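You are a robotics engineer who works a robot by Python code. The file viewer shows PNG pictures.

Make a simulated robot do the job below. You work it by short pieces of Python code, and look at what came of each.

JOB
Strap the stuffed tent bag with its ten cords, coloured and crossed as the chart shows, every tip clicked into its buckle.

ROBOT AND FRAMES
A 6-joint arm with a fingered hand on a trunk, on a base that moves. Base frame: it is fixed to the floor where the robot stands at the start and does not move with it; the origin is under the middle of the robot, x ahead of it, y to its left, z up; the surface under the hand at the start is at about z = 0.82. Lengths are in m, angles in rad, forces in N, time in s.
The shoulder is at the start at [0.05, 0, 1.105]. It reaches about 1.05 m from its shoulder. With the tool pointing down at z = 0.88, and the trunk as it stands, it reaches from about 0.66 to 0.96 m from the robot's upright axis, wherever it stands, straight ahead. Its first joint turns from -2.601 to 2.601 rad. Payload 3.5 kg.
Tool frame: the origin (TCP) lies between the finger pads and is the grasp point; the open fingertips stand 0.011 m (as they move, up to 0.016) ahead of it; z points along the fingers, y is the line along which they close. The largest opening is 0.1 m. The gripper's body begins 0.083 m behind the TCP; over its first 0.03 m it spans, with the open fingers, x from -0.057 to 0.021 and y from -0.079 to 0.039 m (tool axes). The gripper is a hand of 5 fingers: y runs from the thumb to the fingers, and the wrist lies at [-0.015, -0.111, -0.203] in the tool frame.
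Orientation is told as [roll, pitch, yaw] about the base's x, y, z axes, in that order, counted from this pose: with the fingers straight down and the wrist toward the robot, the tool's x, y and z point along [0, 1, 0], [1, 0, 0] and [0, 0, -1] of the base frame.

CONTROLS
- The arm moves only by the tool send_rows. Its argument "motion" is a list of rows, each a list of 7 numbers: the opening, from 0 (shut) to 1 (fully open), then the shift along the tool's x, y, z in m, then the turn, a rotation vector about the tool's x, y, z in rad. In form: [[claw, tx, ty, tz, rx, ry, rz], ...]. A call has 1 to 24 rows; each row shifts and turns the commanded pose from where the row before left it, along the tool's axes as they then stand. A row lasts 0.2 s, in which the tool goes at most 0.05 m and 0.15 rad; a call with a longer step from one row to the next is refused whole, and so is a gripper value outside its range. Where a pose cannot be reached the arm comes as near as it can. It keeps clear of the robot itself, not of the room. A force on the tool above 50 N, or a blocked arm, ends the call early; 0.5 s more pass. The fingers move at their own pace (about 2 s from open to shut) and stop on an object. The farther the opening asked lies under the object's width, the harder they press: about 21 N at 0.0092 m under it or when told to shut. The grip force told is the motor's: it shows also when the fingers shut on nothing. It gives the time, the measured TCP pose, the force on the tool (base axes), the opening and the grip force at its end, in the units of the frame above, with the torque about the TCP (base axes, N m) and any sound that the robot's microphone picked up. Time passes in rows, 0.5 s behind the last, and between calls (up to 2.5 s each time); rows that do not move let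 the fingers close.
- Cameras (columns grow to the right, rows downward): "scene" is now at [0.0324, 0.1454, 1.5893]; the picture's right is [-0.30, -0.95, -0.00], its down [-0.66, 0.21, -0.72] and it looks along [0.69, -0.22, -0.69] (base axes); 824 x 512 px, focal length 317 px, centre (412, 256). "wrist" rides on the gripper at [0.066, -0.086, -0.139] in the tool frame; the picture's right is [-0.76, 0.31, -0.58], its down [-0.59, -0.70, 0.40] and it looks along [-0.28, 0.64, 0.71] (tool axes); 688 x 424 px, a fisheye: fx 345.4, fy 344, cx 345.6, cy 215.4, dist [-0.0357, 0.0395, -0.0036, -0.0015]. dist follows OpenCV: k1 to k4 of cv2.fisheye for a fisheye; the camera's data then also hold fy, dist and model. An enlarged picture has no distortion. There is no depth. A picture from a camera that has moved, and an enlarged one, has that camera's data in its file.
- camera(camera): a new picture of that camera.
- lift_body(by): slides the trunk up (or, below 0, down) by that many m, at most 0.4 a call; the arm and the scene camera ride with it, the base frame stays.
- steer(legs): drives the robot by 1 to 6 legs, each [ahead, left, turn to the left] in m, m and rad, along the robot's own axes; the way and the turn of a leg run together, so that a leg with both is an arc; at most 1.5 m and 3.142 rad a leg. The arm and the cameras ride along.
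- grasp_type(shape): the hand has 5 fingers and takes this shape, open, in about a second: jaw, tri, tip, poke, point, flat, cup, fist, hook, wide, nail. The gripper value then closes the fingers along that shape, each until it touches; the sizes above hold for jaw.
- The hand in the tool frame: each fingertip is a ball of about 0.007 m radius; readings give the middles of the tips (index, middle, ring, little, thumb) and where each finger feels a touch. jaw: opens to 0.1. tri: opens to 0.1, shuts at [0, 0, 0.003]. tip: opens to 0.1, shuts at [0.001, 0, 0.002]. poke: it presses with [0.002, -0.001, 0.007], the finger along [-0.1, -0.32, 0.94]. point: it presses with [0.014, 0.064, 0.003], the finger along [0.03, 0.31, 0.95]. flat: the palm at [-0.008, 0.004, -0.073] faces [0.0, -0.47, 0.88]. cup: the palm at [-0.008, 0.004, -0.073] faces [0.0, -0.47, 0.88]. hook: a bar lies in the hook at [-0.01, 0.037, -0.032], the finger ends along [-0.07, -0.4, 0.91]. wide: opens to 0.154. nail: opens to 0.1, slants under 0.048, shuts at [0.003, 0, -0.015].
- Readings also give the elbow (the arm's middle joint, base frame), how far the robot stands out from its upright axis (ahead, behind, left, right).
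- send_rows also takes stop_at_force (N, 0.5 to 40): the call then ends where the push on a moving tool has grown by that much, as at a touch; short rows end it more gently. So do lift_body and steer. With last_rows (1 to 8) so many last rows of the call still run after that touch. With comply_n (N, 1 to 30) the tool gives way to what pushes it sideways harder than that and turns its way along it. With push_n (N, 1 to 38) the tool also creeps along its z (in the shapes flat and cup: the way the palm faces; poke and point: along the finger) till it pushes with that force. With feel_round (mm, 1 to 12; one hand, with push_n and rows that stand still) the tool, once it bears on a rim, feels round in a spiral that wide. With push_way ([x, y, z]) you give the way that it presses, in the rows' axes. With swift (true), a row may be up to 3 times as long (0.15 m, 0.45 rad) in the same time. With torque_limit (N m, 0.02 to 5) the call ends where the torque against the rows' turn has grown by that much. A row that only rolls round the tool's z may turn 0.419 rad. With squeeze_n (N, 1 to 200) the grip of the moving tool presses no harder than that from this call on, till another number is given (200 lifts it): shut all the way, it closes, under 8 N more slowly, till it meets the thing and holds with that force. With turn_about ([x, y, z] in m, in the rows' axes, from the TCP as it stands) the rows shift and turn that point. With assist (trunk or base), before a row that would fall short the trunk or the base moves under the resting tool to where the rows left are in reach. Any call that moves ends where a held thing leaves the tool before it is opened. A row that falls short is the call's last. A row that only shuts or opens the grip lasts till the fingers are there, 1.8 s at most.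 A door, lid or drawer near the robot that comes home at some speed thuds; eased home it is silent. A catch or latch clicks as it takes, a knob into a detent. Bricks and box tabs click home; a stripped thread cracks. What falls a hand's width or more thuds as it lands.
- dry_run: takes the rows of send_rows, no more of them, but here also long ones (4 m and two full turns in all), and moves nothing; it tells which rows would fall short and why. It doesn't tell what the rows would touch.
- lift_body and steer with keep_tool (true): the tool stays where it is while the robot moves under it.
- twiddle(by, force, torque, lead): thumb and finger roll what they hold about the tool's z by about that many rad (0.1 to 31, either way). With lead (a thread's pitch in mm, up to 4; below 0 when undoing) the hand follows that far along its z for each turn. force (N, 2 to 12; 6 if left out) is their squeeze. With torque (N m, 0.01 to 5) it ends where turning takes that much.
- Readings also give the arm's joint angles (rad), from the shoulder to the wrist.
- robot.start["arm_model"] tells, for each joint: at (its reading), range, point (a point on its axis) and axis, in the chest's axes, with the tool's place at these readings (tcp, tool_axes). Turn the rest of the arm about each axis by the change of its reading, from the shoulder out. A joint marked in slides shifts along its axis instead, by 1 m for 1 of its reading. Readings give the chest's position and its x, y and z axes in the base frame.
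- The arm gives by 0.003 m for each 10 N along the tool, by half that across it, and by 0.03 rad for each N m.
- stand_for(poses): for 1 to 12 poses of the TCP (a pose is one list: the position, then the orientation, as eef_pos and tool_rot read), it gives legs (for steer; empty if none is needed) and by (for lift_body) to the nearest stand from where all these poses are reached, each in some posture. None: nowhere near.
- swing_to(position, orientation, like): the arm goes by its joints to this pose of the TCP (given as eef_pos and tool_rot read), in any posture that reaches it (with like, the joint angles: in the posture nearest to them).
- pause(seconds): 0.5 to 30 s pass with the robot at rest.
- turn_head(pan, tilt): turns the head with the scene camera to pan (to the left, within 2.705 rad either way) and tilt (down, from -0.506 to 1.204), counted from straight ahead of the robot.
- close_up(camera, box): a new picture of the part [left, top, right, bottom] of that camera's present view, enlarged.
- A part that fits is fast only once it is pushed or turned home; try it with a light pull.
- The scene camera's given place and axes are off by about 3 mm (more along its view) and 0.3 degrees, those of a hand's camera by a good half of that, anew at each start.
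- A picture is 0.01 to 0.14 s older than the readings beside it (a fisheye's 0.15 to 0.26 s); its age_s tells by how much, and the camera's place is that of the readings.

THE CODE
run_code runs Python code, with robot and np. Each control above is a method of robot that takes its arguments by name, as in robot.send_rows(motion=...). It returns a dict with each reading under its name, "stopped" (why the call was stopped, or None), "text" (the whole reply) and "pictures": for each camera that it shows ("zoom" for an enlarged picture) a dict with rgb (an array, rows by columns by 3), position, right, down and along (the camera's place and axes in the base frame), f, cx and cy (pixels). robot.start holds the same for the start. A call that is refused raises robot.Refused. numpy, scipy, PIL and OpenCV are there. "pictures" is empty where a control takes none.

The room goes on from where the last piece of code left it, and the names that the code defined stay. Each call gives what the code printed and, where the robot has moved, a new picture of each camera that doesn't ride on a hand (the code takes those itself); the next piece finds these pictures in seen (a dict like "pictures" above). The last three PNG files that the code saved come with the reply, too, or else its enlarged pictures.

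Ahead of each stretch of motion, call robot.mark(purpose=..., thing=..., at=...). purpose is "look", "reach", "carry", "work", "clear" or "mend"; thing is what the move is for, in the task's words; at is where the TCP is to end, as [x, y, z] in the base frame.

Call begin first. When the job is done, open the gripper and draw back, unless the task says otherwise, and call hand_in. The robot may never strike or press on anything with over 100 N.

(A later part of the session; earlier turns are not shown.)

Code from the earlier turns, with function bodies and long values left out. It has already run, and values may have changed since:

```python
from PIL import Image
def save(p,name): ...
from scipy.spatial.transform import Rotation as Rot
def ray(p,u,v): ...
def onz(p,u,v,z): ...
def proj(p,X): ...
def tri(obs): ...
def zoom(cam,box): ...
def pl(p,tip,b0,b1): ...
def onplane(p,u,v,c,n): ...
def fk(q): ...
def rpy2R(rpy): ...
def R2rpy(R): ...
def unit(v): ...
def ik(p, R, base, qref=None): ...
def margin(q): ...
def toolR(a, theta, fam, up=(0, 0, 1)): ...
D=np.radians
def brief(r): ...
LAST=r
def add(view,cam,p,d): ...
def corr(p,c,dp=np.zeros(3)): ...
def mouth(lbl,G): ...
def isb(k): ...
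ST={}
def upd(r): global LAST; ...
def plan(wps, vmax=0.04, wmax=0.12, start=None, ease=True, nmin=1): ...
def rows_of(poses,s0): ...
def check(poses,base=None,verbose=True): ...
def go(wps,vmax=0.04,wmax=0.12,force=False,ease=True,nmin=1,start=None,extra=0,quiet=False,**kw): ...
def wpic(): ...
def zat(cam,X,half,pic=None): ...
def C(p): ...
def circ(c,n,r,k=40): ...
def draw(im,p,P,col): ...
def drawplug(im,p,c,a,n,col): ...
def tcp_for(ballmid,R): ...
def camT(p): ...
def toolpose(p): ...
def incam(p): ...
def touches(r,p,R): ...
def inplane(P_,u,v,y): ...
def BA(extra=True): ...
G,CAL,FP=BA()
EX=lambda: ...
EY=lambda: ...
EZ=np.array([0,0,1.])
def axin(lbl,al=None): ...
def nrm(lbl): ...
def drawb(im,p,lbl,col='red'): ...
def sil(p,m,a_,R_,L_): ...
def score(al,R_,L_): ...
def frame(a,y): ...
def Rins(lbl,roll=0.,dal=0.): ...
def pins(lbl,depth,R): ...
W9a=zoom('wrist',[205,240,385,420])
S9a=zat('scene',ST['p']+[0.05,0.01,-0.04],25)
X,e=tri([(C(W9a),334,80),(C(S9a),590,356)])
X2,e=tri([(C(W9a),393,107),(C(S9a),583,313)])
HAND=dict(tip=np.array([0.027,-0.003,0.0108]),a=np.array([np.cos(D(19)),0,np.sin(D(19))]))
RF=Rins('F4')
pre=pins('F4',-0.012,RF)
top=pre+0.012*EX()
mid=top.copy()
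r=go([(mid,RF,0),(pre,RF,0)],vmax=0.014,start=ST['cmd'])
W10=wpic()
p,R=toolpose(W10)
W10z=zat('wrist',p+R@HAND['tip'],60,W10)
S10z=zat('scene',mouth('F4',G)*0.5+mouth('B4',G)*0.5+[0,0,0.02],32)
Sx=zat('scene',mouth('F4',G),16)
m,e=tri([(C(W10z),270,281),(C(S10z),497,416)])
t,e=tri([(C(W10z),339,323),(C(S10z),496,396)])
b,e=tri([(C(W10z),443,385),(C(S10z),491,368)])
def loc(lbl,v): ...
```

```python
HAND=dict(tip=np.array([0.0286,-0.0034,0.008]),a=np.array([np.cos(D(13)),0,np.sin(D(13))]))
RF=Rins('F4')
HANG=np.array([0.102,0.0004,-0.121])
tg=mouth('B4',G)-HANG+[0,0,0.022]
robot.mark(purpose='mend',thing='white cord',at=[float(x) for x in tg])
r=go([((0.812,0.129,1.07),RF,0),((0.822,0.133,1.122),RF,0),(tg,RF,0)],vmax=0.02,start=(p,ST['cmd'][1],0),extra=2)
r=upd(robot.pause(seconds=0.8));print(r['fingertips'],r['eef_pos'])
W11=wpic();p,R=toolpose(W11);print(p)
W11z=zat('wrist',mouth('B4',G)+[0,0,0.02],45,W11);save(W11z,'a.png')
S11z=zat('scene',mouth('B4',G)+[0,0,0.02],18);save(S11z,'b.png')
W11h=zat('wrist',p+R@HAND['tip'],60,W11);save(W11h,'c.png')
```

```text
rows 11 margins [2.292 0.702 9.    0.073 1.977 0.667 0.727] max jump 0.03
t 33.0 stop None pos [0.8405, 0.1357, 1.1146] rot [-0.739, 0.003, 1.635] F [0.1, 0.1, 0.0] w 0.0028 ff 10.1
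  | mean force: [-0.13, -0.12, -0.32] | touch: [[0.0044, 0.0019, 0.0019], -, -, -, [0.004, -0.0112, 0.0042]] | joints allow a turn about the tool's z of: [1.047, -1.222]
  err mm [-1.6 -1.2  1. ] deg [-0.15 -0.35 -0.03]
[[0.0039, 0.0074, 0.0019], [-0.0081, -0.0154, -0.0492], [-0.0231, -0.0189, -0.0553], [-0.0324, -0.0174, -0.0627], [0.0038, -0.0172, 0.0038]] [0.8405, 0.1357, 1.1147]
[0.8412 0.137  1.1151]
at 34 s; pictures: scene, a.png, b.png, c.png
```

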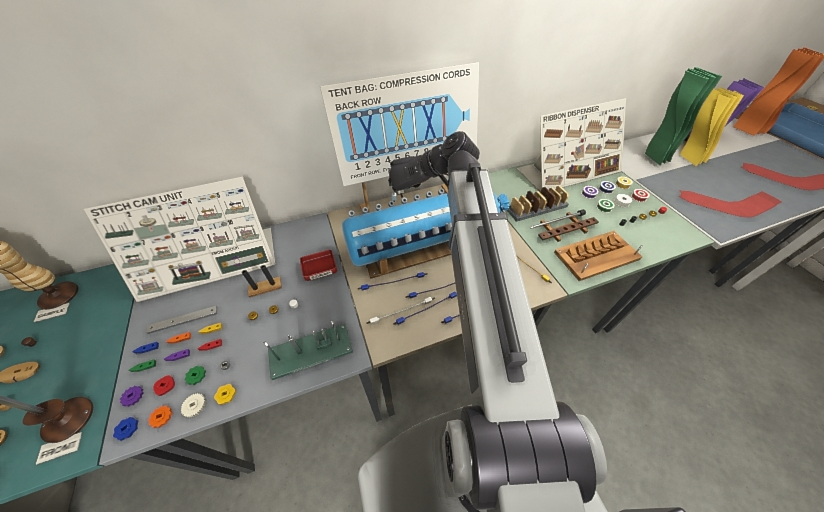

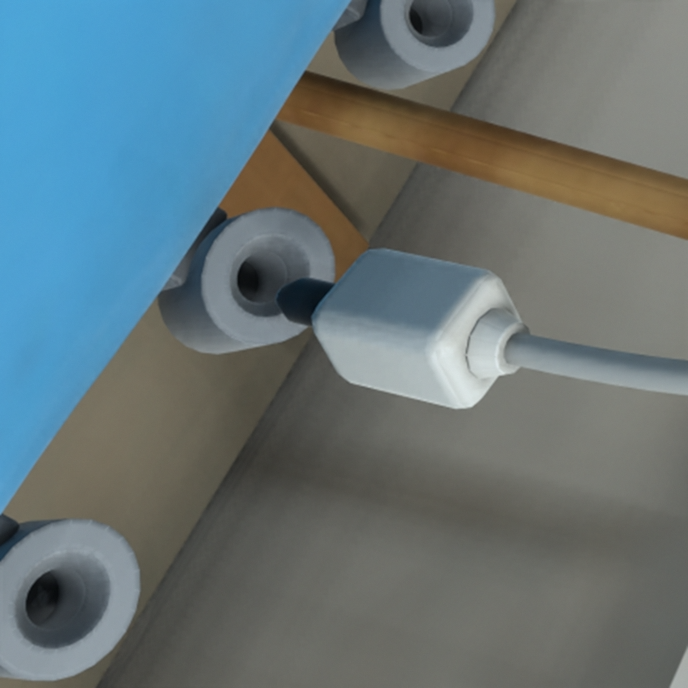

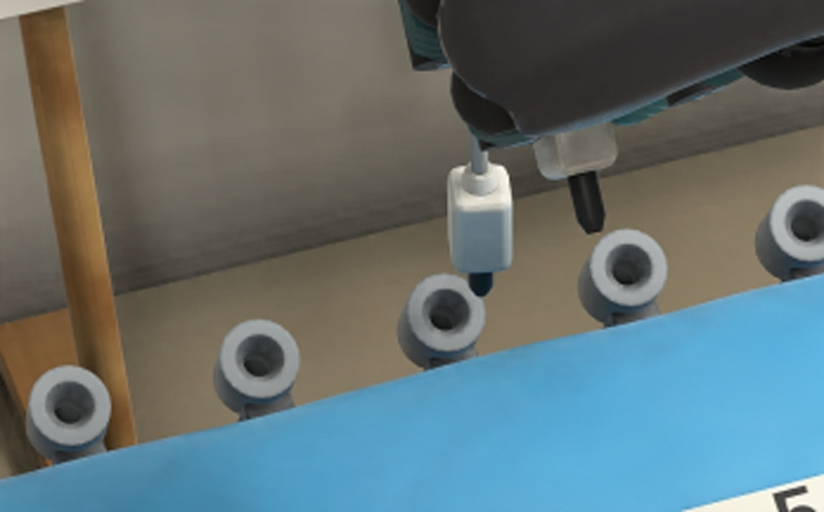

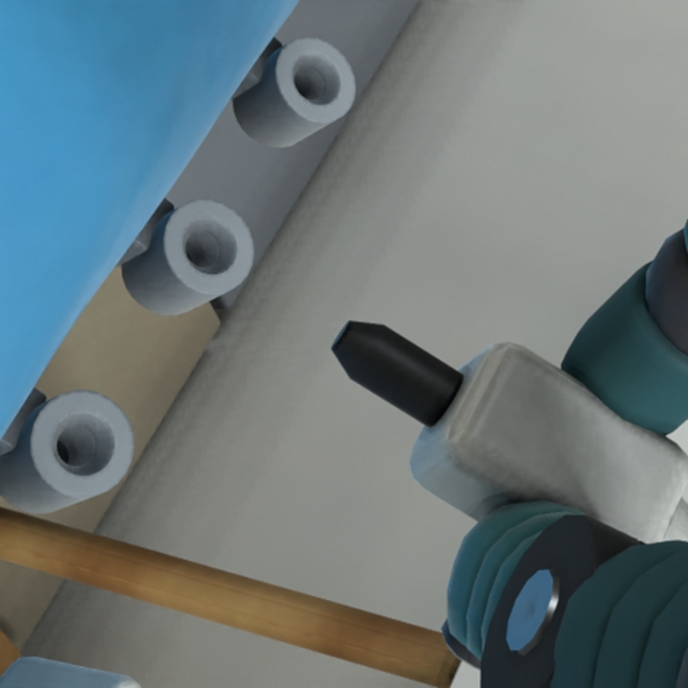

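```python
def T2(Pw,w,Ps,s): return tri([(C(Pw),*w),(C(Ps),*s)])
m,e=T2(W11z,(268,276),S11z,(447,313));print('mouth',m,e,m-mouth('B4',G))
t,e=T2(W11z,(283,298),S11z,(481,291));print('tip',t,e,t-p,'tip-mouth',t-m)
b,e=T2(W11z,(517,348),S11z,(479,168));print('boot',b,e,np.linalg.norm(t-b),unit(t-b))
print(proj(C(W11z),mouth('B4',G)),proj(C(S11z),mouth('B4',G)))
print(ray(C(W11z),283,298),ray(C(S11z),481,291))
W12z=zat('wrist',mouth('B4',G)+[0,0,0.02],45,W11);save(W12z,'a.png')
S12z=zat('scene',mouth('B4',G)+[0,0,0.02],18);save(S12z,'b.png')
```

```text
mouth [0.9384 0.1378 0.9757] [0.0005949857363804766, 0.0005949857363808541] [-0.0056  0.0005  0.005 ]
tip [0.9286 0.1315 0.9885] [0.00041129880652881, 0.00041129880652884733] [ 0.0874 -0.0055 -0.1266] tip-mouth [-0.0098 -0.0063  0.0129]
boot [0.9238 0.1314 1.0281] [0.00037125869175117036, 0.00037125869175156447] 0.03984609508068206 [ 0.1199  0.0033 -0.9928]
[[251.3408 290.4204]] [[443.6144 311.3274]]
(array([0.7042, 0.0435, 1.1757]), array([ 0.7362,  0.2882, -0.6123])) (array([0.1405, 0.3111, 1.6751]), array([ 0.7428, -0.1694, -0.6477]))
at 34 s; pictures: a.png, b.png
```

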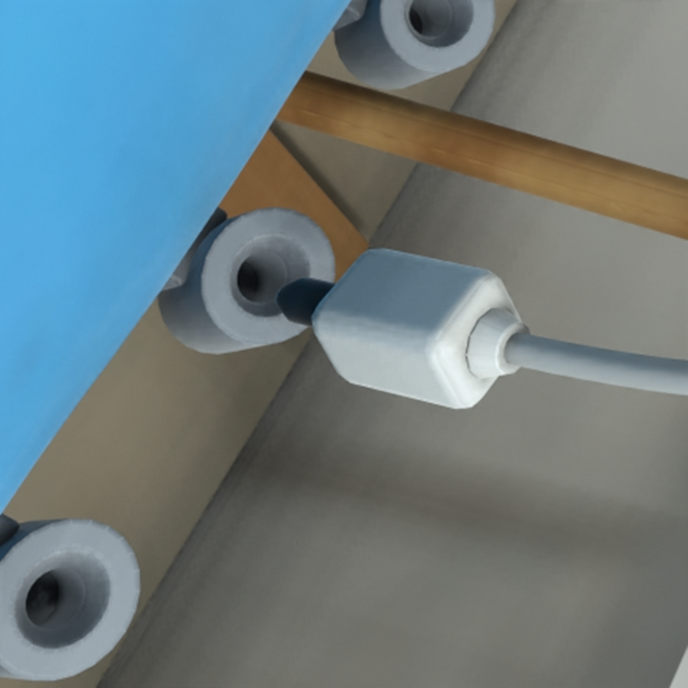

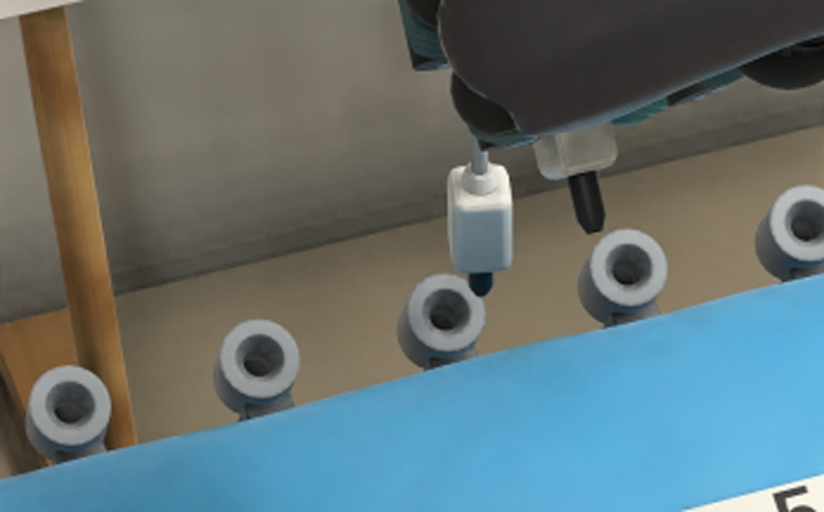

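```python
d=m-t
robot.mark(purpose='carry',thing='white cord',at=[float(x) for x in p+d+[0,0,-0.009]])
r=go([(p+[d[0]+0.0008,d[1],-0.004],RF,0),(p+[d[0]+0.0008,d[1],d[2]-0.002],RF,0),(p+[d[0]-0.002,d[1],d[2]-0.012],RF,0)],vmax=0.003,start=(p,RF,0))
W13=wpic();p,R=toolpose(W13);print(p)
W13z=zat('wrist',mouth('B4',G)+[0,0,0.015],45,W13);save(W13z,'a.png')
S13z=zat('scene',mouth('B4',G)+[0,0,0.015],18);save(S13z,'b.png')
```

```text
rows 13 margins [2.321 0.715 9.    0.104 1.993 0.69  0.779] max jump 0.01
t 36.9 stop None pos [0.8483, 0.1417, 1.0898] rot [-0.741, 0.002, 1.636] F [0.1, -0.2, 0.5] w 0.0025 ff 9.2
  | touch: [[0.0032, 0.0033, 0.0032], -, -, -, [0.0033, -0.0105, 0.0039]] | joints allow a turn about the tool's z of: [1.222, -1.222]
  err mm [-0.8 -1.6 -0.5] deg [-0.08 -0.46  0.03]
[0.8484 0.1445 1.0893]
at 37 s; pictures: scene, a.png, b.png
```

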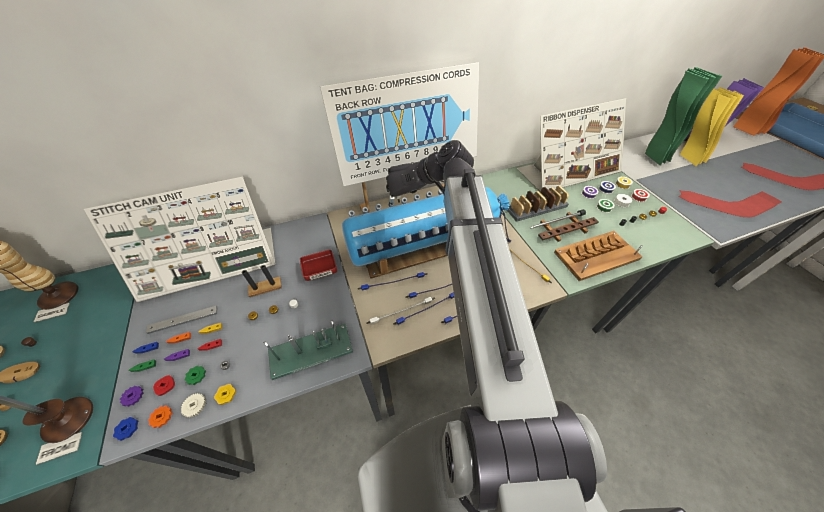

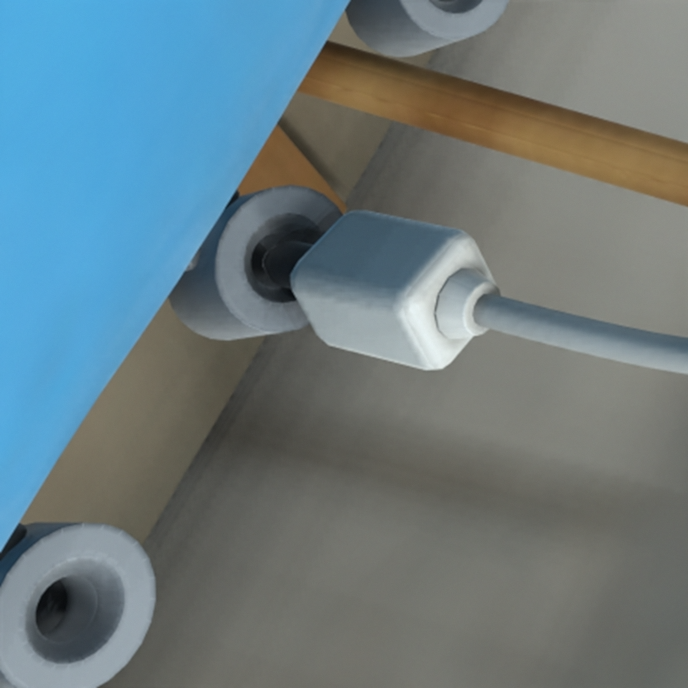

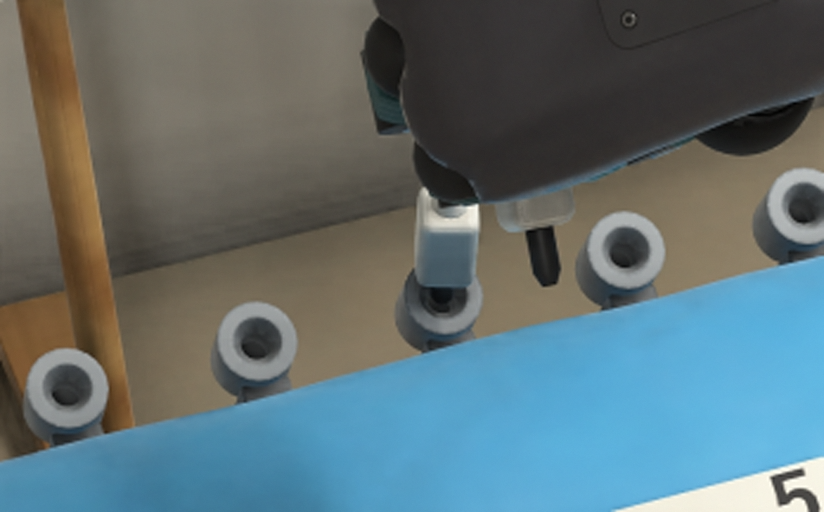

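```python
add('w3','w',W10z,dict(F4=(270,281)));add('s1','s',S10z,dict(F4=(497,416),B4=(369,167),B3=(265,193),B2=(158,219),B1=(49,246),F5=(608,386),F6=(718,356),F3=(384,448)))
add('w4','w',W11z,dict(B4=(268,276),B5=(62,599)));add('w4','w',W11h,dict(B1=(317,80),B2=(209,246),B3=(82,442)))
G,CAL,FP=BA()
for k in ['F1','F4','F10','B1','B4','B10']: print(k,mouth(k,G))
t=inplane(W11h,340,334,-0.0036);b=inplane(W11h,445,399,-0.0036);print(t,b,np.linalg.norm(t-b),unit(t-b))
HAND['tip']=t;RF=Rins('F4');pre=pins('F4',-0.007,RF)
robot.mark(purpose='carry',thing='white cord',at=[float(x) for x in pre])
r=go([(pre-0.03*axin('F4')+[0,0,0.008],RF,0),(pre,RF,0)],vmax=0.012,start=(p,ST['cmd'][1],0))
W14=wpic();p,R=toolpose(W14);print(p)
W14z=zat('wrist',p+R@HAND['tip'],60,W14);save(W14z,'a.png')
S14z=zat('scene',mouth('F4',G)*0.5+mouth('B4',G)*0.5+[0,0,0.01],28);save(S14z,'b.png')
```

```text
G [0.8703 0.0647 0.9709 0.0653 0.0459 0.0778] sd [0.0006 0.0006 0.0005 0.0017 0.0001 0.0001]
cs [-0.0037  0.0054  0.001   0.0027 -0.0031 -0.0021] cw [ 0.0015 -0.0013 -0.0011  0.0009 -0.001  -0.0009]
rms 0.7060873562677388
F1 [0.7792 0.2659 0.9709]
F4 [0.7882 0.1284 0.9709]
F10 [ 0.8062 -0.1466  0.9709]
B1 [0.9344 0.276  0.9709]
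B4 [0.9434 0.1385 0.9709]
B10 [ 0.9614 -0.1364  0.9709]
[ 0.0299 -0.0036  0.0083] [ 0.0182 -0.0036  0.0073] 0.01173896080112753 [0.9963 0.     0.0857]
rows 10 margins [2.298 0.768 9.    0.069 1.944 0.732 0.629] max jump 0.02
t 39.2 stop None pos [0.8106, 0.1306, 1.0029] rot [-0.742, 0.001, 1.635] F [-0.4, 0.3, 0.0] w 0.0025 ff 9.3
  | touch: [[0.0033, 0.0029, 0.002], -, -, -, [0.0039, -0.012, 0.004]] | joints allow a turn about the tool's z of: [0.873, -1.047]
  err mm [ 2.  -2.7  0.1] deg [-0.02 -0.52 -0.06]
[0.8107 0.132  1.0039]
at 39 s; pictures: scene, a.png, b.png
```

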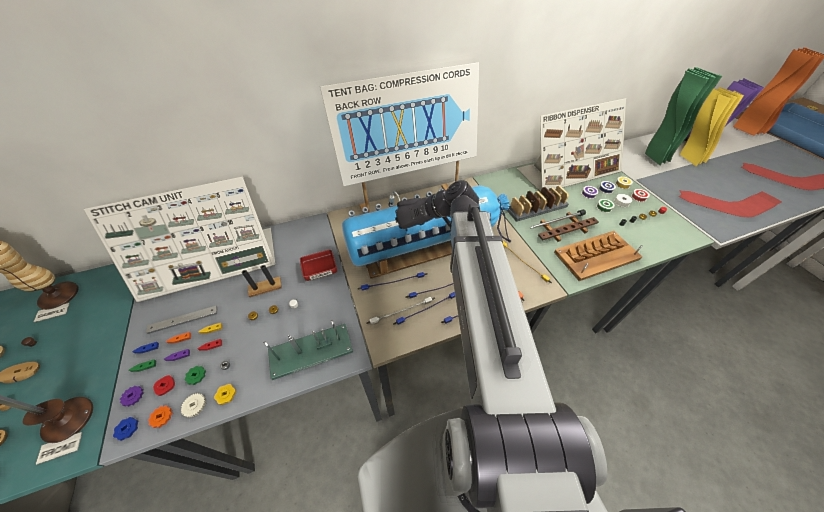

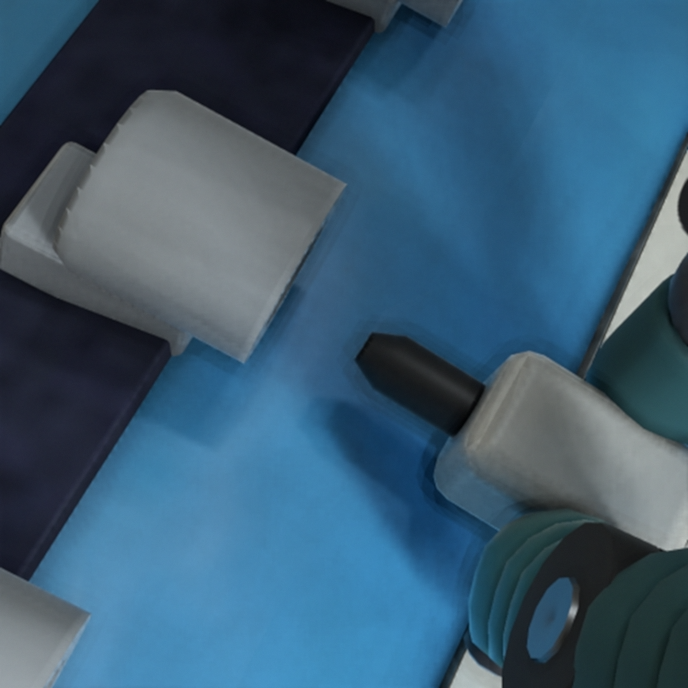

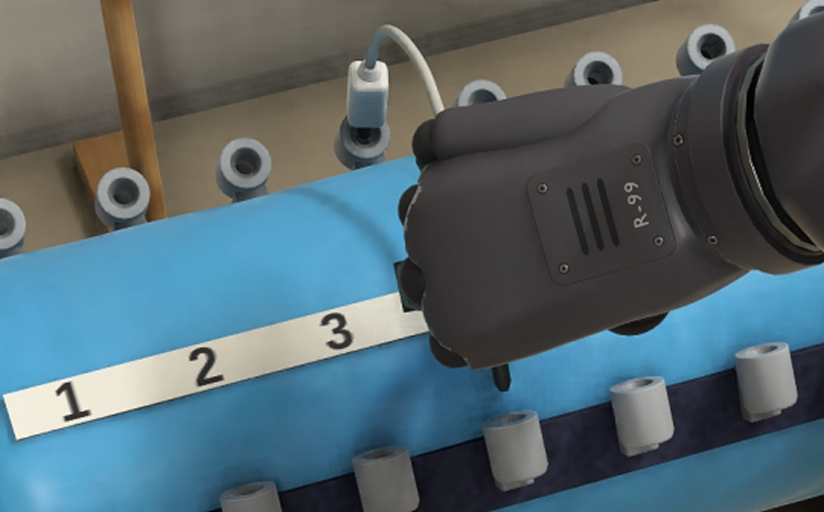

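```python
m,e=T2(W14z,(295,272),S14z,(511,416));print('mouth',m,e,m-mouth('F4',G))
t,e=T2(W14z,(365,347),S14z,(504,390));print('tip',t,e,R.T@(t-p))
print('tip-mouth (axis,y,n) mm',loc('F4',t-m)*1000)
t_=inplane(W14z,365,347,-0.0036);b_=inplane(W14z,467,411,-0.0036);print(t_,b_,unit(t_-b_))
```

```text
mouth [0.787  0.1282 0.9733] [6.743169626786063e-05, 6.743169626794567e-05] [-0.0012 -0.0002  0.0024]
tip [0.7957 0.128  0.9777] [0.0004945540772858897, 0.0004945540772862289] [ 0.0288 -0.003   0.0091]
tip-mouth (axis,y,n) mm [-8.6178 -0.7935 -4.6171]
[ 0.0286 -0.0036  0.0084] [ 0.0171 -0.0036  0.0075] [0.9973 0.     0.0731]
at 39 s; pictures: none, as the robot has not moved
```

```python
o=loc('F4',t-m);aF4=axin('F4')
p1=p-o[1]*EY()-o[2]*nrm('F4')+aF4*(-o[0]-0.004)
p2=p1+aF4*(0.004+0.012+0.003)
robot.mark(purpose='work',thing='white cord tip into front buckle 4',at=[float(x) for x in p2])
r=go([(p1,RF,0),(p2,RF,0)],vmax=0.002,start=(p,ST['cmd'][1],0),ease=False,stop_at_force=10)
print(loc('F4',np.array(r['ft_force'])),r['fingertips'])
W15=wpic();p,R=toolpose(W15);print(p,loc('F4',p-p1))
W15z=zat('wrist',p+R@HAND['tip'],60,W15);save(W15z,'a.png')
S15z=zat('scene',mouth('F4',G)*0.5+mouth('B4',G)*0.5+[0,0,0.01],28);save(S15z,'b.png')
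```

```text
rows 14 margins [2.287 0.803 9.    0.056 1.934 0.793 0.595] max jump 0.01
t 42.9 stop stopped in row 14: the force on the tool changed by as much as was asked; the commanded pose now lies on the row's line, as far along as the tool got pos [0.7941, 0.1315, 0.991] rot [-0.742, 0.002, 1.635] F [1.3, -0.3, 2.3] w 0.0027 ff 21.4
  | touch: [[0.0009, 0.0051, 0.0021], -, -, -, [0.0015, -0.0092, 0.0032]] | joints allow a turn about the tool's z of: [0.698, -1.047] | stopped in row 14: the force on the tool changed by as much as was asked; the commanded pose now lies on the row's line, as far along as the tool got
  err mm [ 0.8 -0.1  3.8] deg [-0.08 -0.52 -0.06]
[-2.6169 -0.3842  0.2726] [[0.0021, 0.0075, 0.0027], [-0.0081, -0.0154, -0.0492], [-0.0231, -0.0189, -0.0553], [-0.0324, -0.0174, -0.0627], [0.0009, -0.0134, 0.0029]]
[0.7941 0.1326 0.9906] [0.0157 0.001  0.0012]
at 43 s; pictures: scene, a.png, b.png
```

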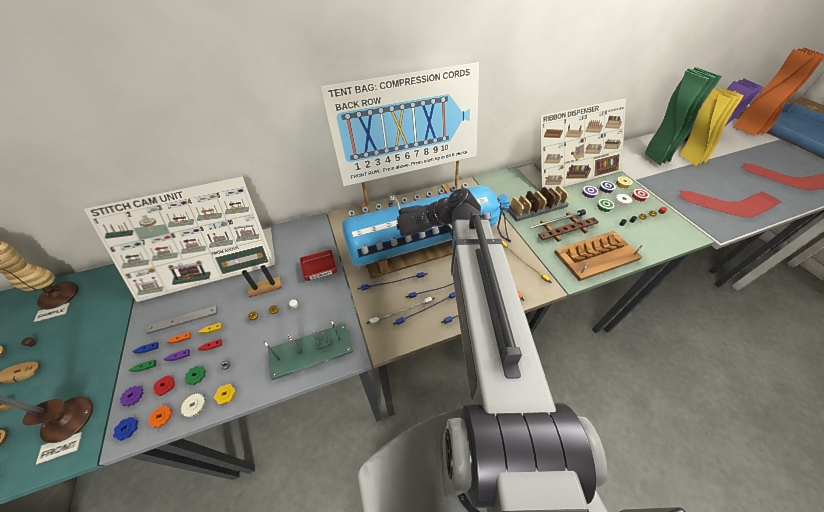

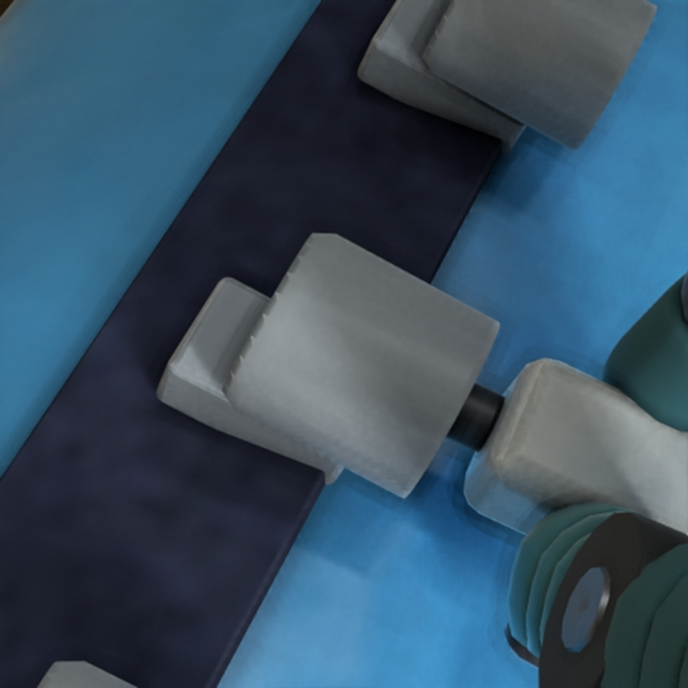

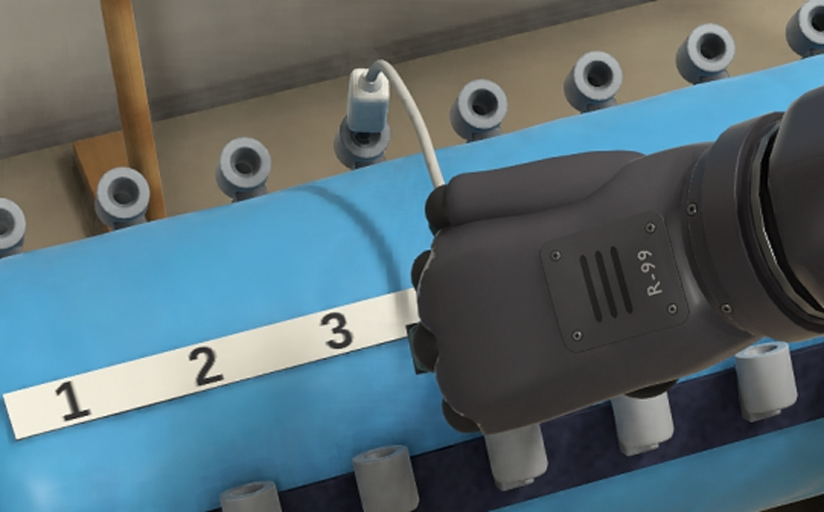

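```python
p3=p+aF4*0.011
r=go([(p3,RF,0)],vmax=0.0015,start=(p,ST['cmd'][1],0),ease=False,stop_at_force=19)
print(loc('F4',np.array(r['ft_force'])),r['fingertips']);print(r['text'])
W16=wpic();p,R=toolpose(W16);print(p,loc('F4',p-p1))
W16z=zat('wrist',p+R@HAND['tip'],60,W16);save(W16z,'a.png')
```

```text
rows 8 margins [2.286 0.791 9.    0.052 1.93  0.805 0.585] max jump 0.01
t 45.0 stop None pos [0.7901, 0.1297, 0.9853] rot [-0.747, -0.001, 1.634] F [7.8, 0.3, 12.4] w 0.0035 ff 20.8
  | touch: [[0.0013, 0.0053, 0.0018], -, -, -, [-0.0029, -0.0084, 0.0031]] | joints allow a turn about the tool's z of: [0.698, -1.047] | heard: snap
  err mm [ 2.3 -2.5  3.7] deg [ 0.11 -0.79 -0.12]
[-14.6331  -0.2099   0.7206] [[0.0021, 0.0075, 0.0027], [-0.0081, -0.0154, -0.0492], [-0.0231, -0.0189, -0.0553], [-0.0324, -0.0174, -0.0627], [-0.0015, -0.0139, 0.0027]]
time_s: 45.0
eef_pos: [0.7901, 0.1297, 0.9853]
tool_rot: [-0.747, -0.001, 1.634]
ft_force: [7.8, 0.3, 12.4]
wrist_torque: [0.08, 0.0, -0.06]
gripper_width: 0.0035
finger_force: 20.8
shape: tip
fingertips: [[0.0021, 0.0075, 0.0027], [-0.0081, -0.0154, -0.0492], [-0.0231, -0.0189, -0.0553], [-0.0324, -0.0174, -0.0627], [-0.0015, -0.0139, 0.0027]]
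touch: [[0.0013, 0.0053, 0.0018], -, -, -, [-0.0029, -0.0084, 0.0031]]
joint angles: [0.284, 1.457, 0.0, 0.052, 0.939, -1.192, -2.426]
elbow: [0.5742, 0.0391, 1.1545]
joints allow a turn about the tool's z of: [0.698, -1.047]
trunk travel left (down, up): [-0.7, 0.01]
robot x, y, heading: [0.115, 0.1588, 0.005]
stands out: [0.694, 0.326, 0.31, 0.31]
chest position: [0.1138, 0.1608, 1.2044]
chest axes: [[1.0, 0.0001, 0.0009], [-0.0001, 1.0, -0.0005], [-0.0009, 0.0005, 1.0]]
head pan, tilt: [-0.3, 0.878]
heard: snap
[0.7904 0.131  0.9848] [ 0.0226 -0.0005  0.0011]
at 45 s; pictures: scene, a.png
```

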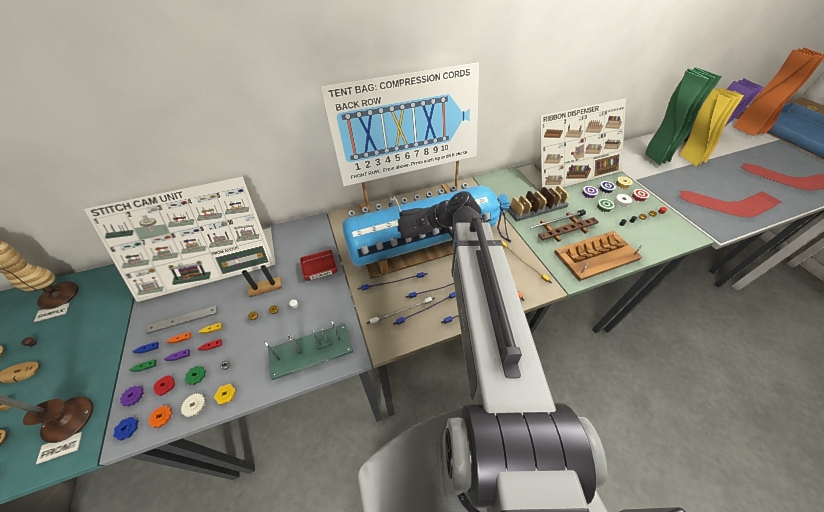

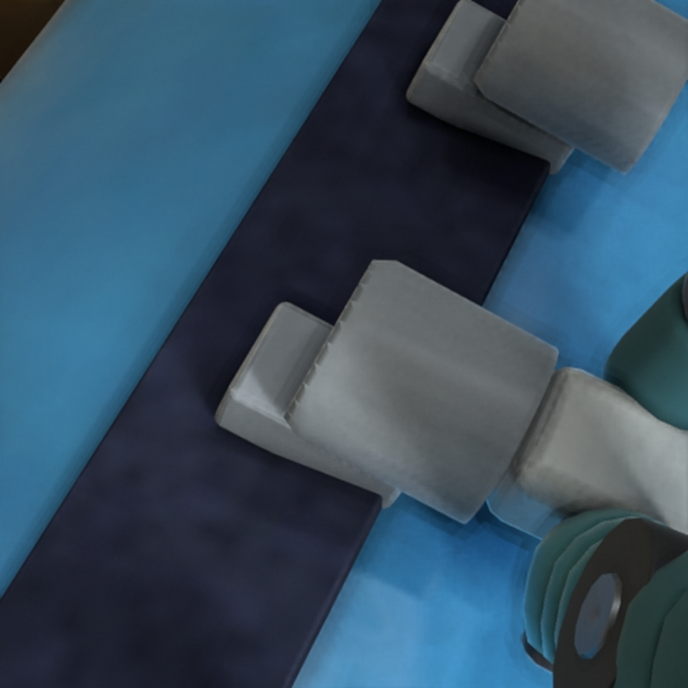

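```python
SEAT={}
robot.mark(purpose='work',thing='white cord tip, light pull',at=[float(x) for x in p3-0.011*aF4])
r=go([(p3-0.011*aF4,RF,0)],vmax=0.004,start=ST['cmd'],ease=False,extra=2,quiet=True)
print('pull',loc('F4',np.array(r['mean force'])),r['fingertips'])
W17=wpic();p,R=toolpose(W17);print(p)
W17z=zat('wrist',p+R@HAND['tip'],60,W17);save(W17z,'a.png')
S17z=zat('scene',mouth('B4',G)+[0,0,0.015],18);save(S17z,'b.png')
```

```text
t 46.1 stop None pos [0.7933, 0.1306, 0.9885] rot [-0.736, 0.003, 1.635] F [-4.4, -0.3, -8.7] w 0.0043 ff 21.0
  | mean force: [-4.35, -0.69, -8.96] | touch: [[0.0025, 0.0043, 0.0026], -, -, -, [0.0003, -0.0095, 0.0028]] | joints allow a turn about the tool's z of: [0.698, -1.047]
  err mm [-0.8 -2.  -2.1] deg [-0.16 -0.18 -0.06]
pull [ 9.8552 -0.4045 -1.5466] [[0.0021, 0.0075, 0.0027], [-0.0081, -0.0154, -0.0492], [-0.0231, -0.0189, -0.0553], [-0.0324, -0.0174, -0.0627], [0.0013, -0.0134, 0.0033]]
[0.793  0.1316 0.9879]
at 46 s; pictures: scene, a.png, b.png
```

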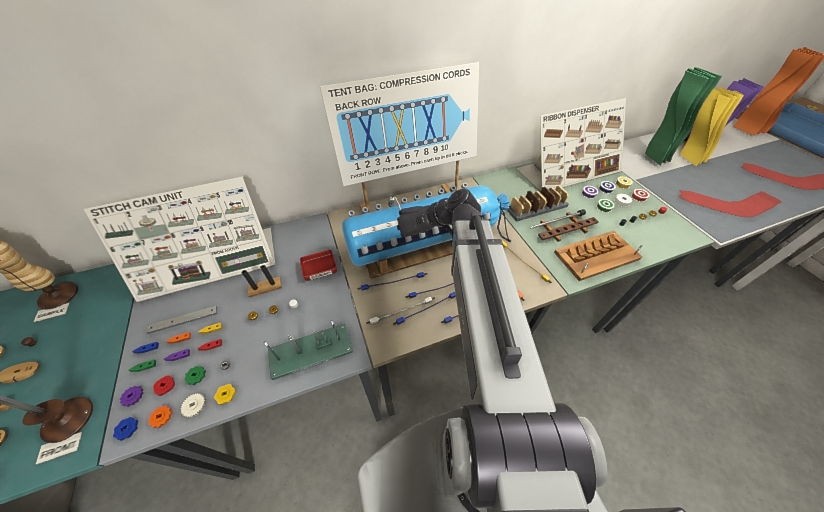

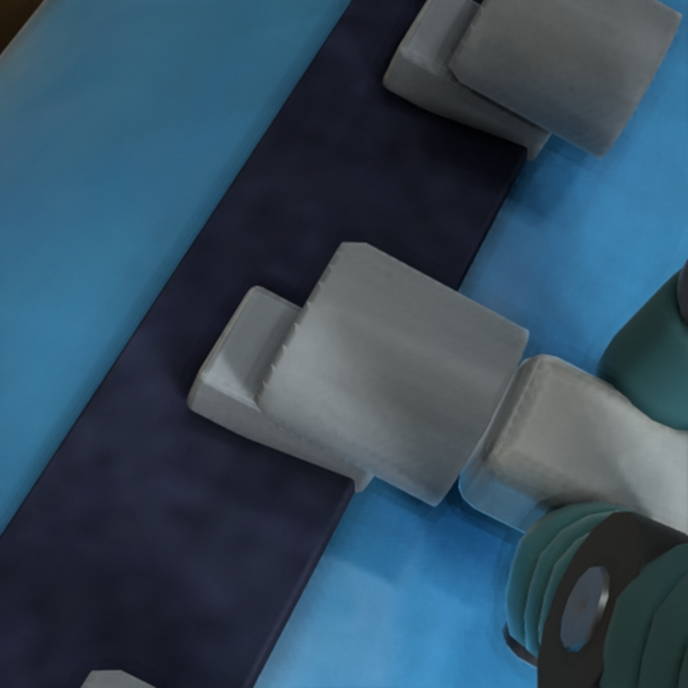

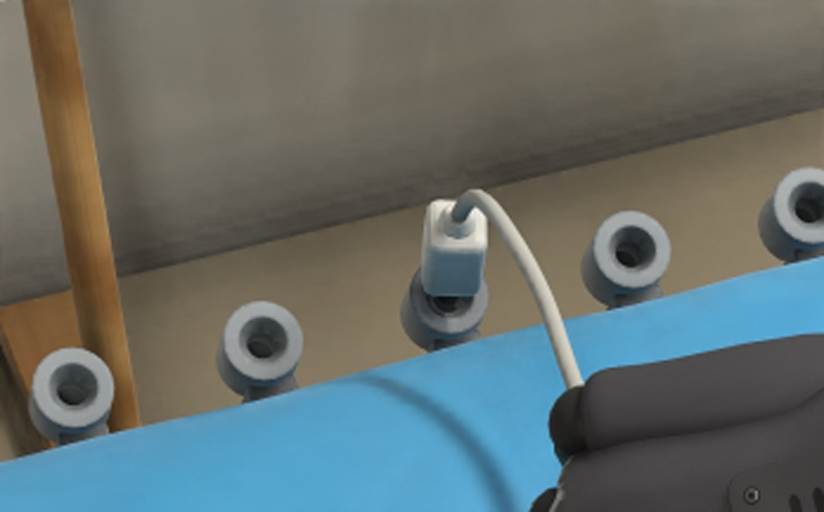

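```python
def boot_from(P_,uv,tip,L=0.040):
    o,d=ray(C(P_),*uv);b_=(o-tip)@d;disc=b_**2-((o-tip)@(o-tip)-L*L);return o+d*(-b_-np.sqrt(disc))
tipB=mouth('B4',G)+0.004*axin('B4')
sh=np.array([446,312])-proj(C(S17z),mouth('B4',G))[0];print('shift',sh)
bt=boot_from(S17z,np.array([459,213])-sh,tipB);aP=unit(tipB-bt);print(bt,aP,'pitch',np.degrees(np.arcsin(-aP[2])),'lat',aP@EY())
def Rback(phi,yaw=0.):
    z=np.sin(phi)*EX()-np.cos(phi)*EZ;y=EY();R=np.stack([np.cross(y,z),y,z],1);return Rot.from_rotvec(EZ*yaw).as_matrix()@R
RB=Rback(D(0))
gp=tipB-0.027*aP;preB=gp-0.05*RB[:,2]-0.012*EX();print(gp,preB,margin(ik(gp,RB,ST['base'],ST['q'])))
p0=p3-0.0068*aF4
robot.mark(purpose='clear',thing='white cord tip',at=[float(x) for x in p0-0.04*RF[:,2]])
r=go([(p0,RF,0)],start=ST['cmd'],ease=False,quiet=True)
r=upd(robot.send_rows(motion=[[0.32,0,0,0,0,0,0]]));ST['g']=0.32;brief(r)
robot.mark(purpose='reach',thing='white cord back tip',at=[float(x) for x in gp])
Rm=RF@Rot.from_rotvec(0.5*Rot.from_matrix(RF.T@RB).as_rotvec()).as_matrix()
r=go([(p0-0.03*RF[:,2]+[0,0,0.008],RF,0.32),(np.array([0.82,0.133,1.085]),Rm,0.34),(preB+[-0.015,0,0.035],RB,0.34),(preB,RB,0.34)],vmax=0.03,start=(p0,RF,0.32))
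print(r['fingertips'])
W18=wpic();p,R=toolpose(W18);print(p);save(W18,'a.png')
W18z=zat('wrist',gp,60,W18);save(W18z,'b.png')
S18z=zat('scene',mouth('B4',G)+[0,0,0.025],22);save(S18z,'c.png')
```

```text
shift [-0.8047 18.3415]
[0.9355 0.1357 1.0062] [ 0.2529  0.0759 -0.9645] pitch 74.69200180264419 lat 0.059227141222659575
[0.9388 0.1366 0.9937] [0.9269 0.1359 1.0437] [2.3991 0.8476 9.     0.0041 2.2302 0.3061 1.2387]
t 46.8 stop None pos [0.7916, 0.1317, 0.9874] rot [-0.743, 0.0, 1.633] F [-0.3, -0.3, -1.4] w 0.0046 ff 15.3
  | touch: [[0.0022, 0.0048, 0.002], -, -, -, [0.0005, -0.0097, 0.0031]] | joints allow a turn about the tool's z of: [0.698, -1.047]
  err mm [-0.1 -0.8  0.2] deg [ 0.04 -0.57 -0.18]
t 48.7 stop None pos [0.7913, 0.1317, 0.9876] rot [-0.742, 0.002, 1.635] F [-0.1, -0.2, 0.6] w 0.0292 ff 0.1
  | mean force: [-0.05, 0.08, -0.25] | joints allow a turn about the tool's z of: [0.698, -1.047]
rows 10 margins [2.276 0.717 9.    0.015 1.938 0.227 0.606] max jump 0.15
t 50.8 stop None pos [0.8988, 0.1351, 1.0817] rot [-0.074, -0.001, 1.636] F [0.6, 1.2, 0.4] w 0.0295 ff 0.0
  | out of reach, approached as far as the arm can: row 8 (row 8: the arm would meet the robot's body; short by 0.011 m and 0.052 rad) | joints allow a turn about the tool's z of: [0.0, -0.524]
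  err mm [-28.1  -0.8  38. ] deg [ 0.33 -4.23 -0.01]
[[-0.0001, 0.0228, 0.0041], [-0.0097, -0.0123, -0.0324], [-0.0227, -0.0166, -0.0405], [-0.0332, -0.0159, -0.0493], [-0.0003, -0.0246, 0.0028]]
[0.8978 0.1352 1.0812]
at 51 s; pictures: scene, a.png, b.png, c.png
```

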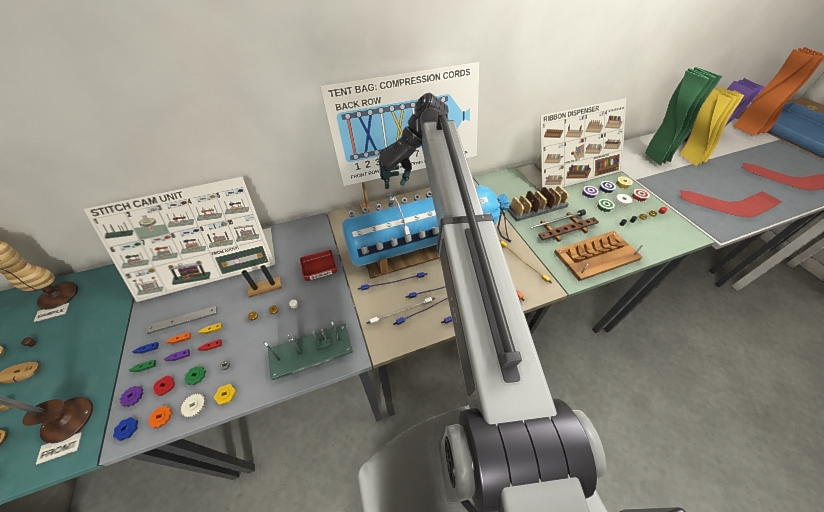

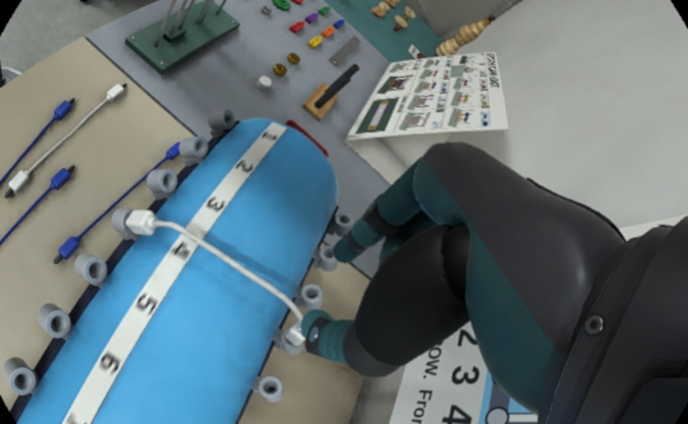

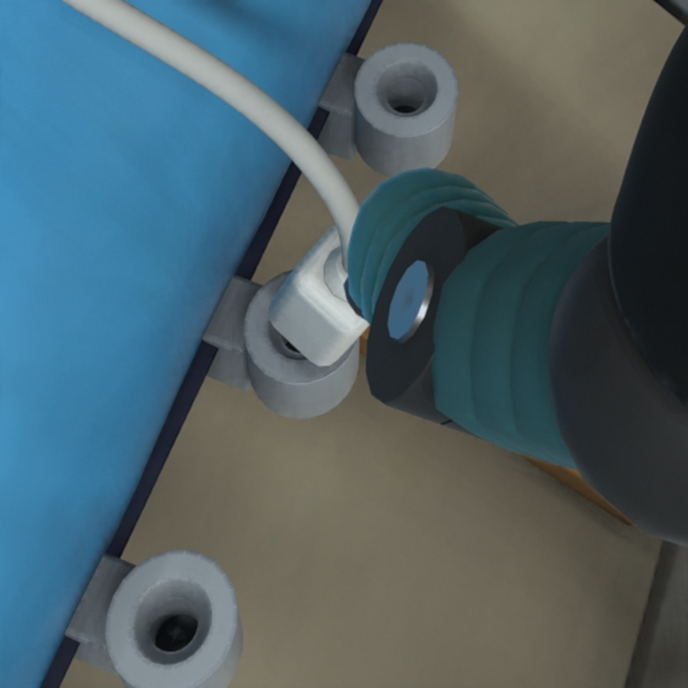

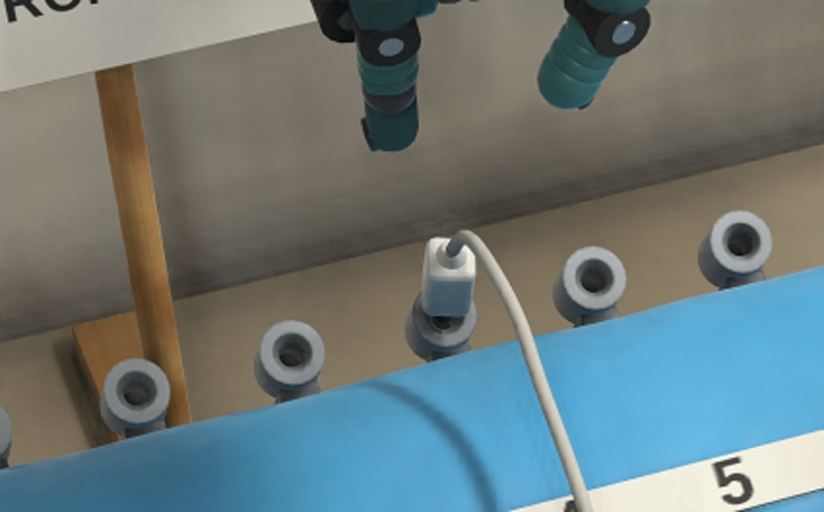

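```python
print(LAST['joint angles'],LAST['text'][-400:])
print(proj(C(S18z),[mouth(k,G) for k in ('B3','B4','B5')]),proj(C(W18z),[mouth(k,G) for k in ('B3','B4','B5')]))
bt=boot_from(S18z,(453,247),tipB);aP=unit(tipB-bt);print(bt,aP,'pitch',np.degrees(np.arcsin(-aP[2])),'lat',aP@EY())
print(T2(W18z,(347,266),S18z,(453,247)))
im=Image.fromarray(W18z['rgb']);drawplug(im,C(W18z),tipB-0.024*aP,aP,nrm('B4'),'red');drawb(im,C(W18z),'B3','lime');drawb(im,C(W18z),'B5','lime');im.save('a.png')
im=Image.fromarray(S18z['rgb']);drawplug(im,C(S18z),tipB-0.024*aP,aP,nrm('B4'),'red');im.save('b.png')
def dry(wps,start=None,**kw):
    poses,s0=plan(wps,start=start,**kw);r=robot.dry_run(motion=rows_of(poses,s0)[:24]);return r['text']
gp=tipB-0.027*aP
for phi in (0,4,8,12):
    RB=Rback(D(phi));print(phi,ik(gp,RB,ST['base'],ST['q']),dry([(gp+[0,0,0.03],RB,0.3),(gp,RB,0.3),(gp+0.015*axin('B4'),RB,0.3)]))
```

```text
[0.183, 1.677, 0.0, 0.279, 0.654, -1.747, -1.749] would meet the robot's body; short by 0.011 m and 0.052 rad)
joints allow a turn about the tool's z of: [0.0, -0.524]
trunk travel left (down, up): [-0.7, 0.01]
robot x, y, heading: [0.1149, 0.1588, 0.005]
stands out: [0.838, 0.326, 0.31, 0.31]
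chest position: [0.1133, 0.1593, 1.2048]
chest axes: [[1.0, 0.0001, 0.0004], [-0.0001, 1.0, -0.0004], [-0.0004, 0.0004, 1.0]]
head pan, tilt: [-0.3, 0.878]
[[290.2705 351.7957]
 [442.605  314.0939]
 [591.9937 277.1212]] [[409.4711  94.955 ]
 [306.3822 333.0099]
 [177.536  630.5441]]
[0.9313 0.1369 1.0049] [ 0.3598  0.044  -0.932 ] pitch 68.74548704582233 lat 0.020372427664755333
(array([0.9284, 0.137 , 1.0065]), [0.0008383650041640043, 0.0008383650041636773])
0 [ 0.1644  1.5591  0.      0.3252  0.6322 -1.6983 -1.7626] every row is in reach
fingertips at the last pose, as now bent (base frame): [[0.942, 0.16, 0.977], [0.953, 0.126, 1.013], [0.967, 0.122, 1.022], [0.977, 0.123, 1.03], [0.945, 0.112, 0.978]]
4 [ 0.1685  1.5596  0.      0.3113  0.6437 -1.6466 -1.8064] every row is in reach
fingertips at the last pose, as now bent (base frame): [[0.942, 0.16, 0.977], [0.951, 0.126, 1.013], [0.964, 0.121, 1.023], [0.974, 0.123, 1.032], [0.945, 0.112, 0.978]]
8 [ 0.1727  1.5589  0.      0.2975  0.6578 -1.5947 -1.8515] every row is in reach
fingertips at the last pose, as now bent (base frame): [[0.942, 0.16, 0.977], [0.948, 0.125, 1.014], [0.961, 0.121, 1.025], [0.97, 0.123, 1.034], [0.945, 0.112, 0.978]]
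12 [ 0.1771  1.5568  0.      0.2838  0.6744 -1.5425 -1.8983] every row is in reach
fingertips at the last pose, as now bent (base frame): [[0.942, 0.16, 0.977], [0.946, 0.125, 1.014], [0.958, 0.121, 1.026], [0.966, 0.123, 1.036], [0.945, 0.112, 0.978]]
at 51 s; pictures: scene, a.png, b.png
```

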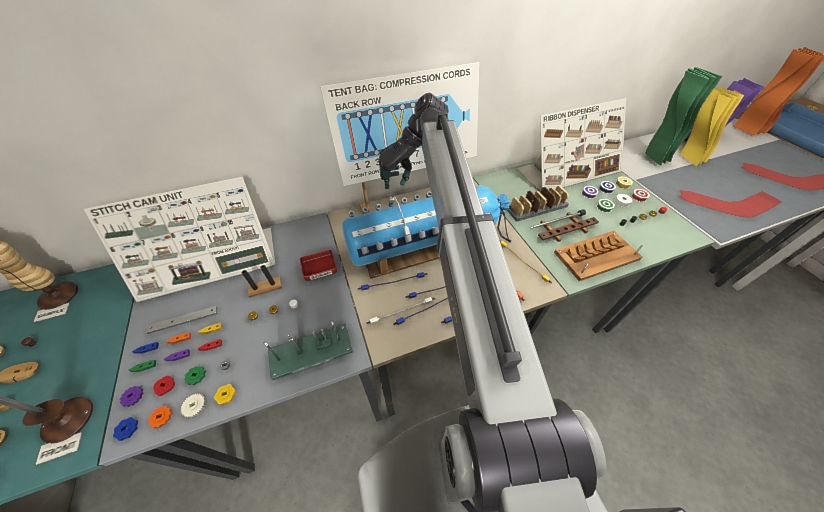

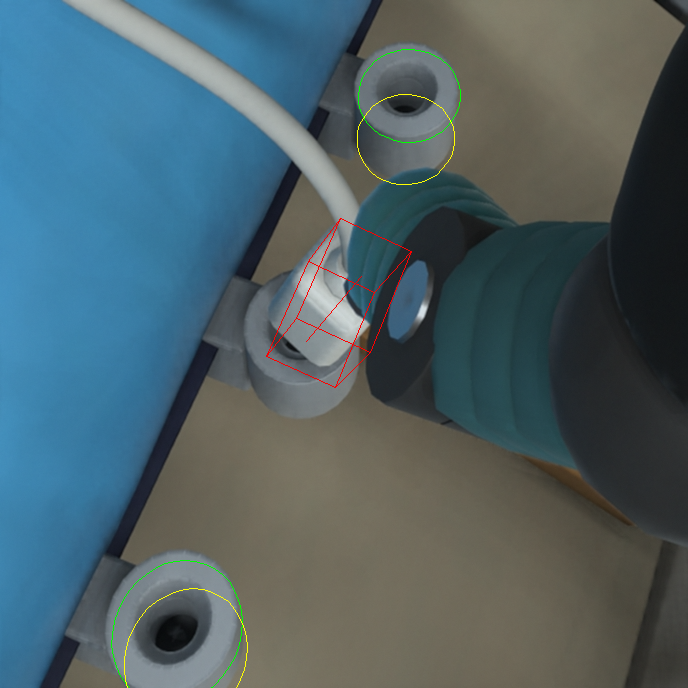

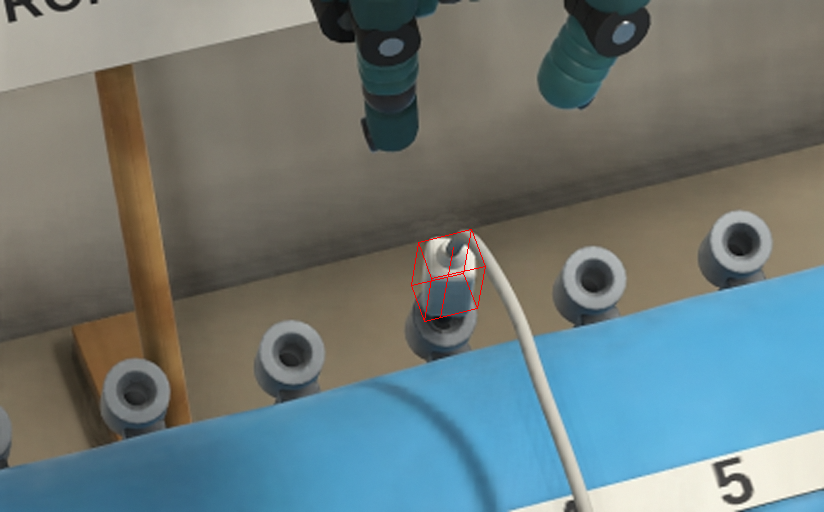

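```python
GPT=np.array([0.0015,-0.002,0.0028])
gp=tipB-0.0265*aP+np.array([-0.001,0.0005,0])
RB=Rback(D(3));tg=gp-RB@GPT
robot.mark(purpose='reach',thing='white cord back tip',at=[float(x) for x in tg])
r=go([(tg-0.03*RB[:,2]-0.004*EX(),RB,0.32),(tg,RB,0.30)],vmax=0.018,start=(p,R,0.32))
W19=wpic();p,R=toolpose(W19);print(p,p-tg)
W19z=zat('wrist',gp,60,W19);save(W19z,'a.png')
S19z=zat('scene',mouth('B4',G)+[0,0,0.02],20);save(S19z,'b.png')
```

```text
rows 7 margins [2.387 0.742 9.    0.017 2.209 0.27  1.211] max jump 0.02
t 52.6 stop None pos [0.936, 0.1394, 0.9964] rot [-0.051, 0.0, 1.638] F [-0.1, -0.5, -0.1] w 0.029 ff 0.1
  | joints allow a turn about the tool's z of: [3.665, -0.175]
  err mm [-0.3 -0.7  1.2] deg [-0.01  0.08  0.11]
[0.9355 0.1397 0.9971] [-0.0009 -0.0004  0.0019]
at 53 s; pictures: scene, a.png, b.png
```

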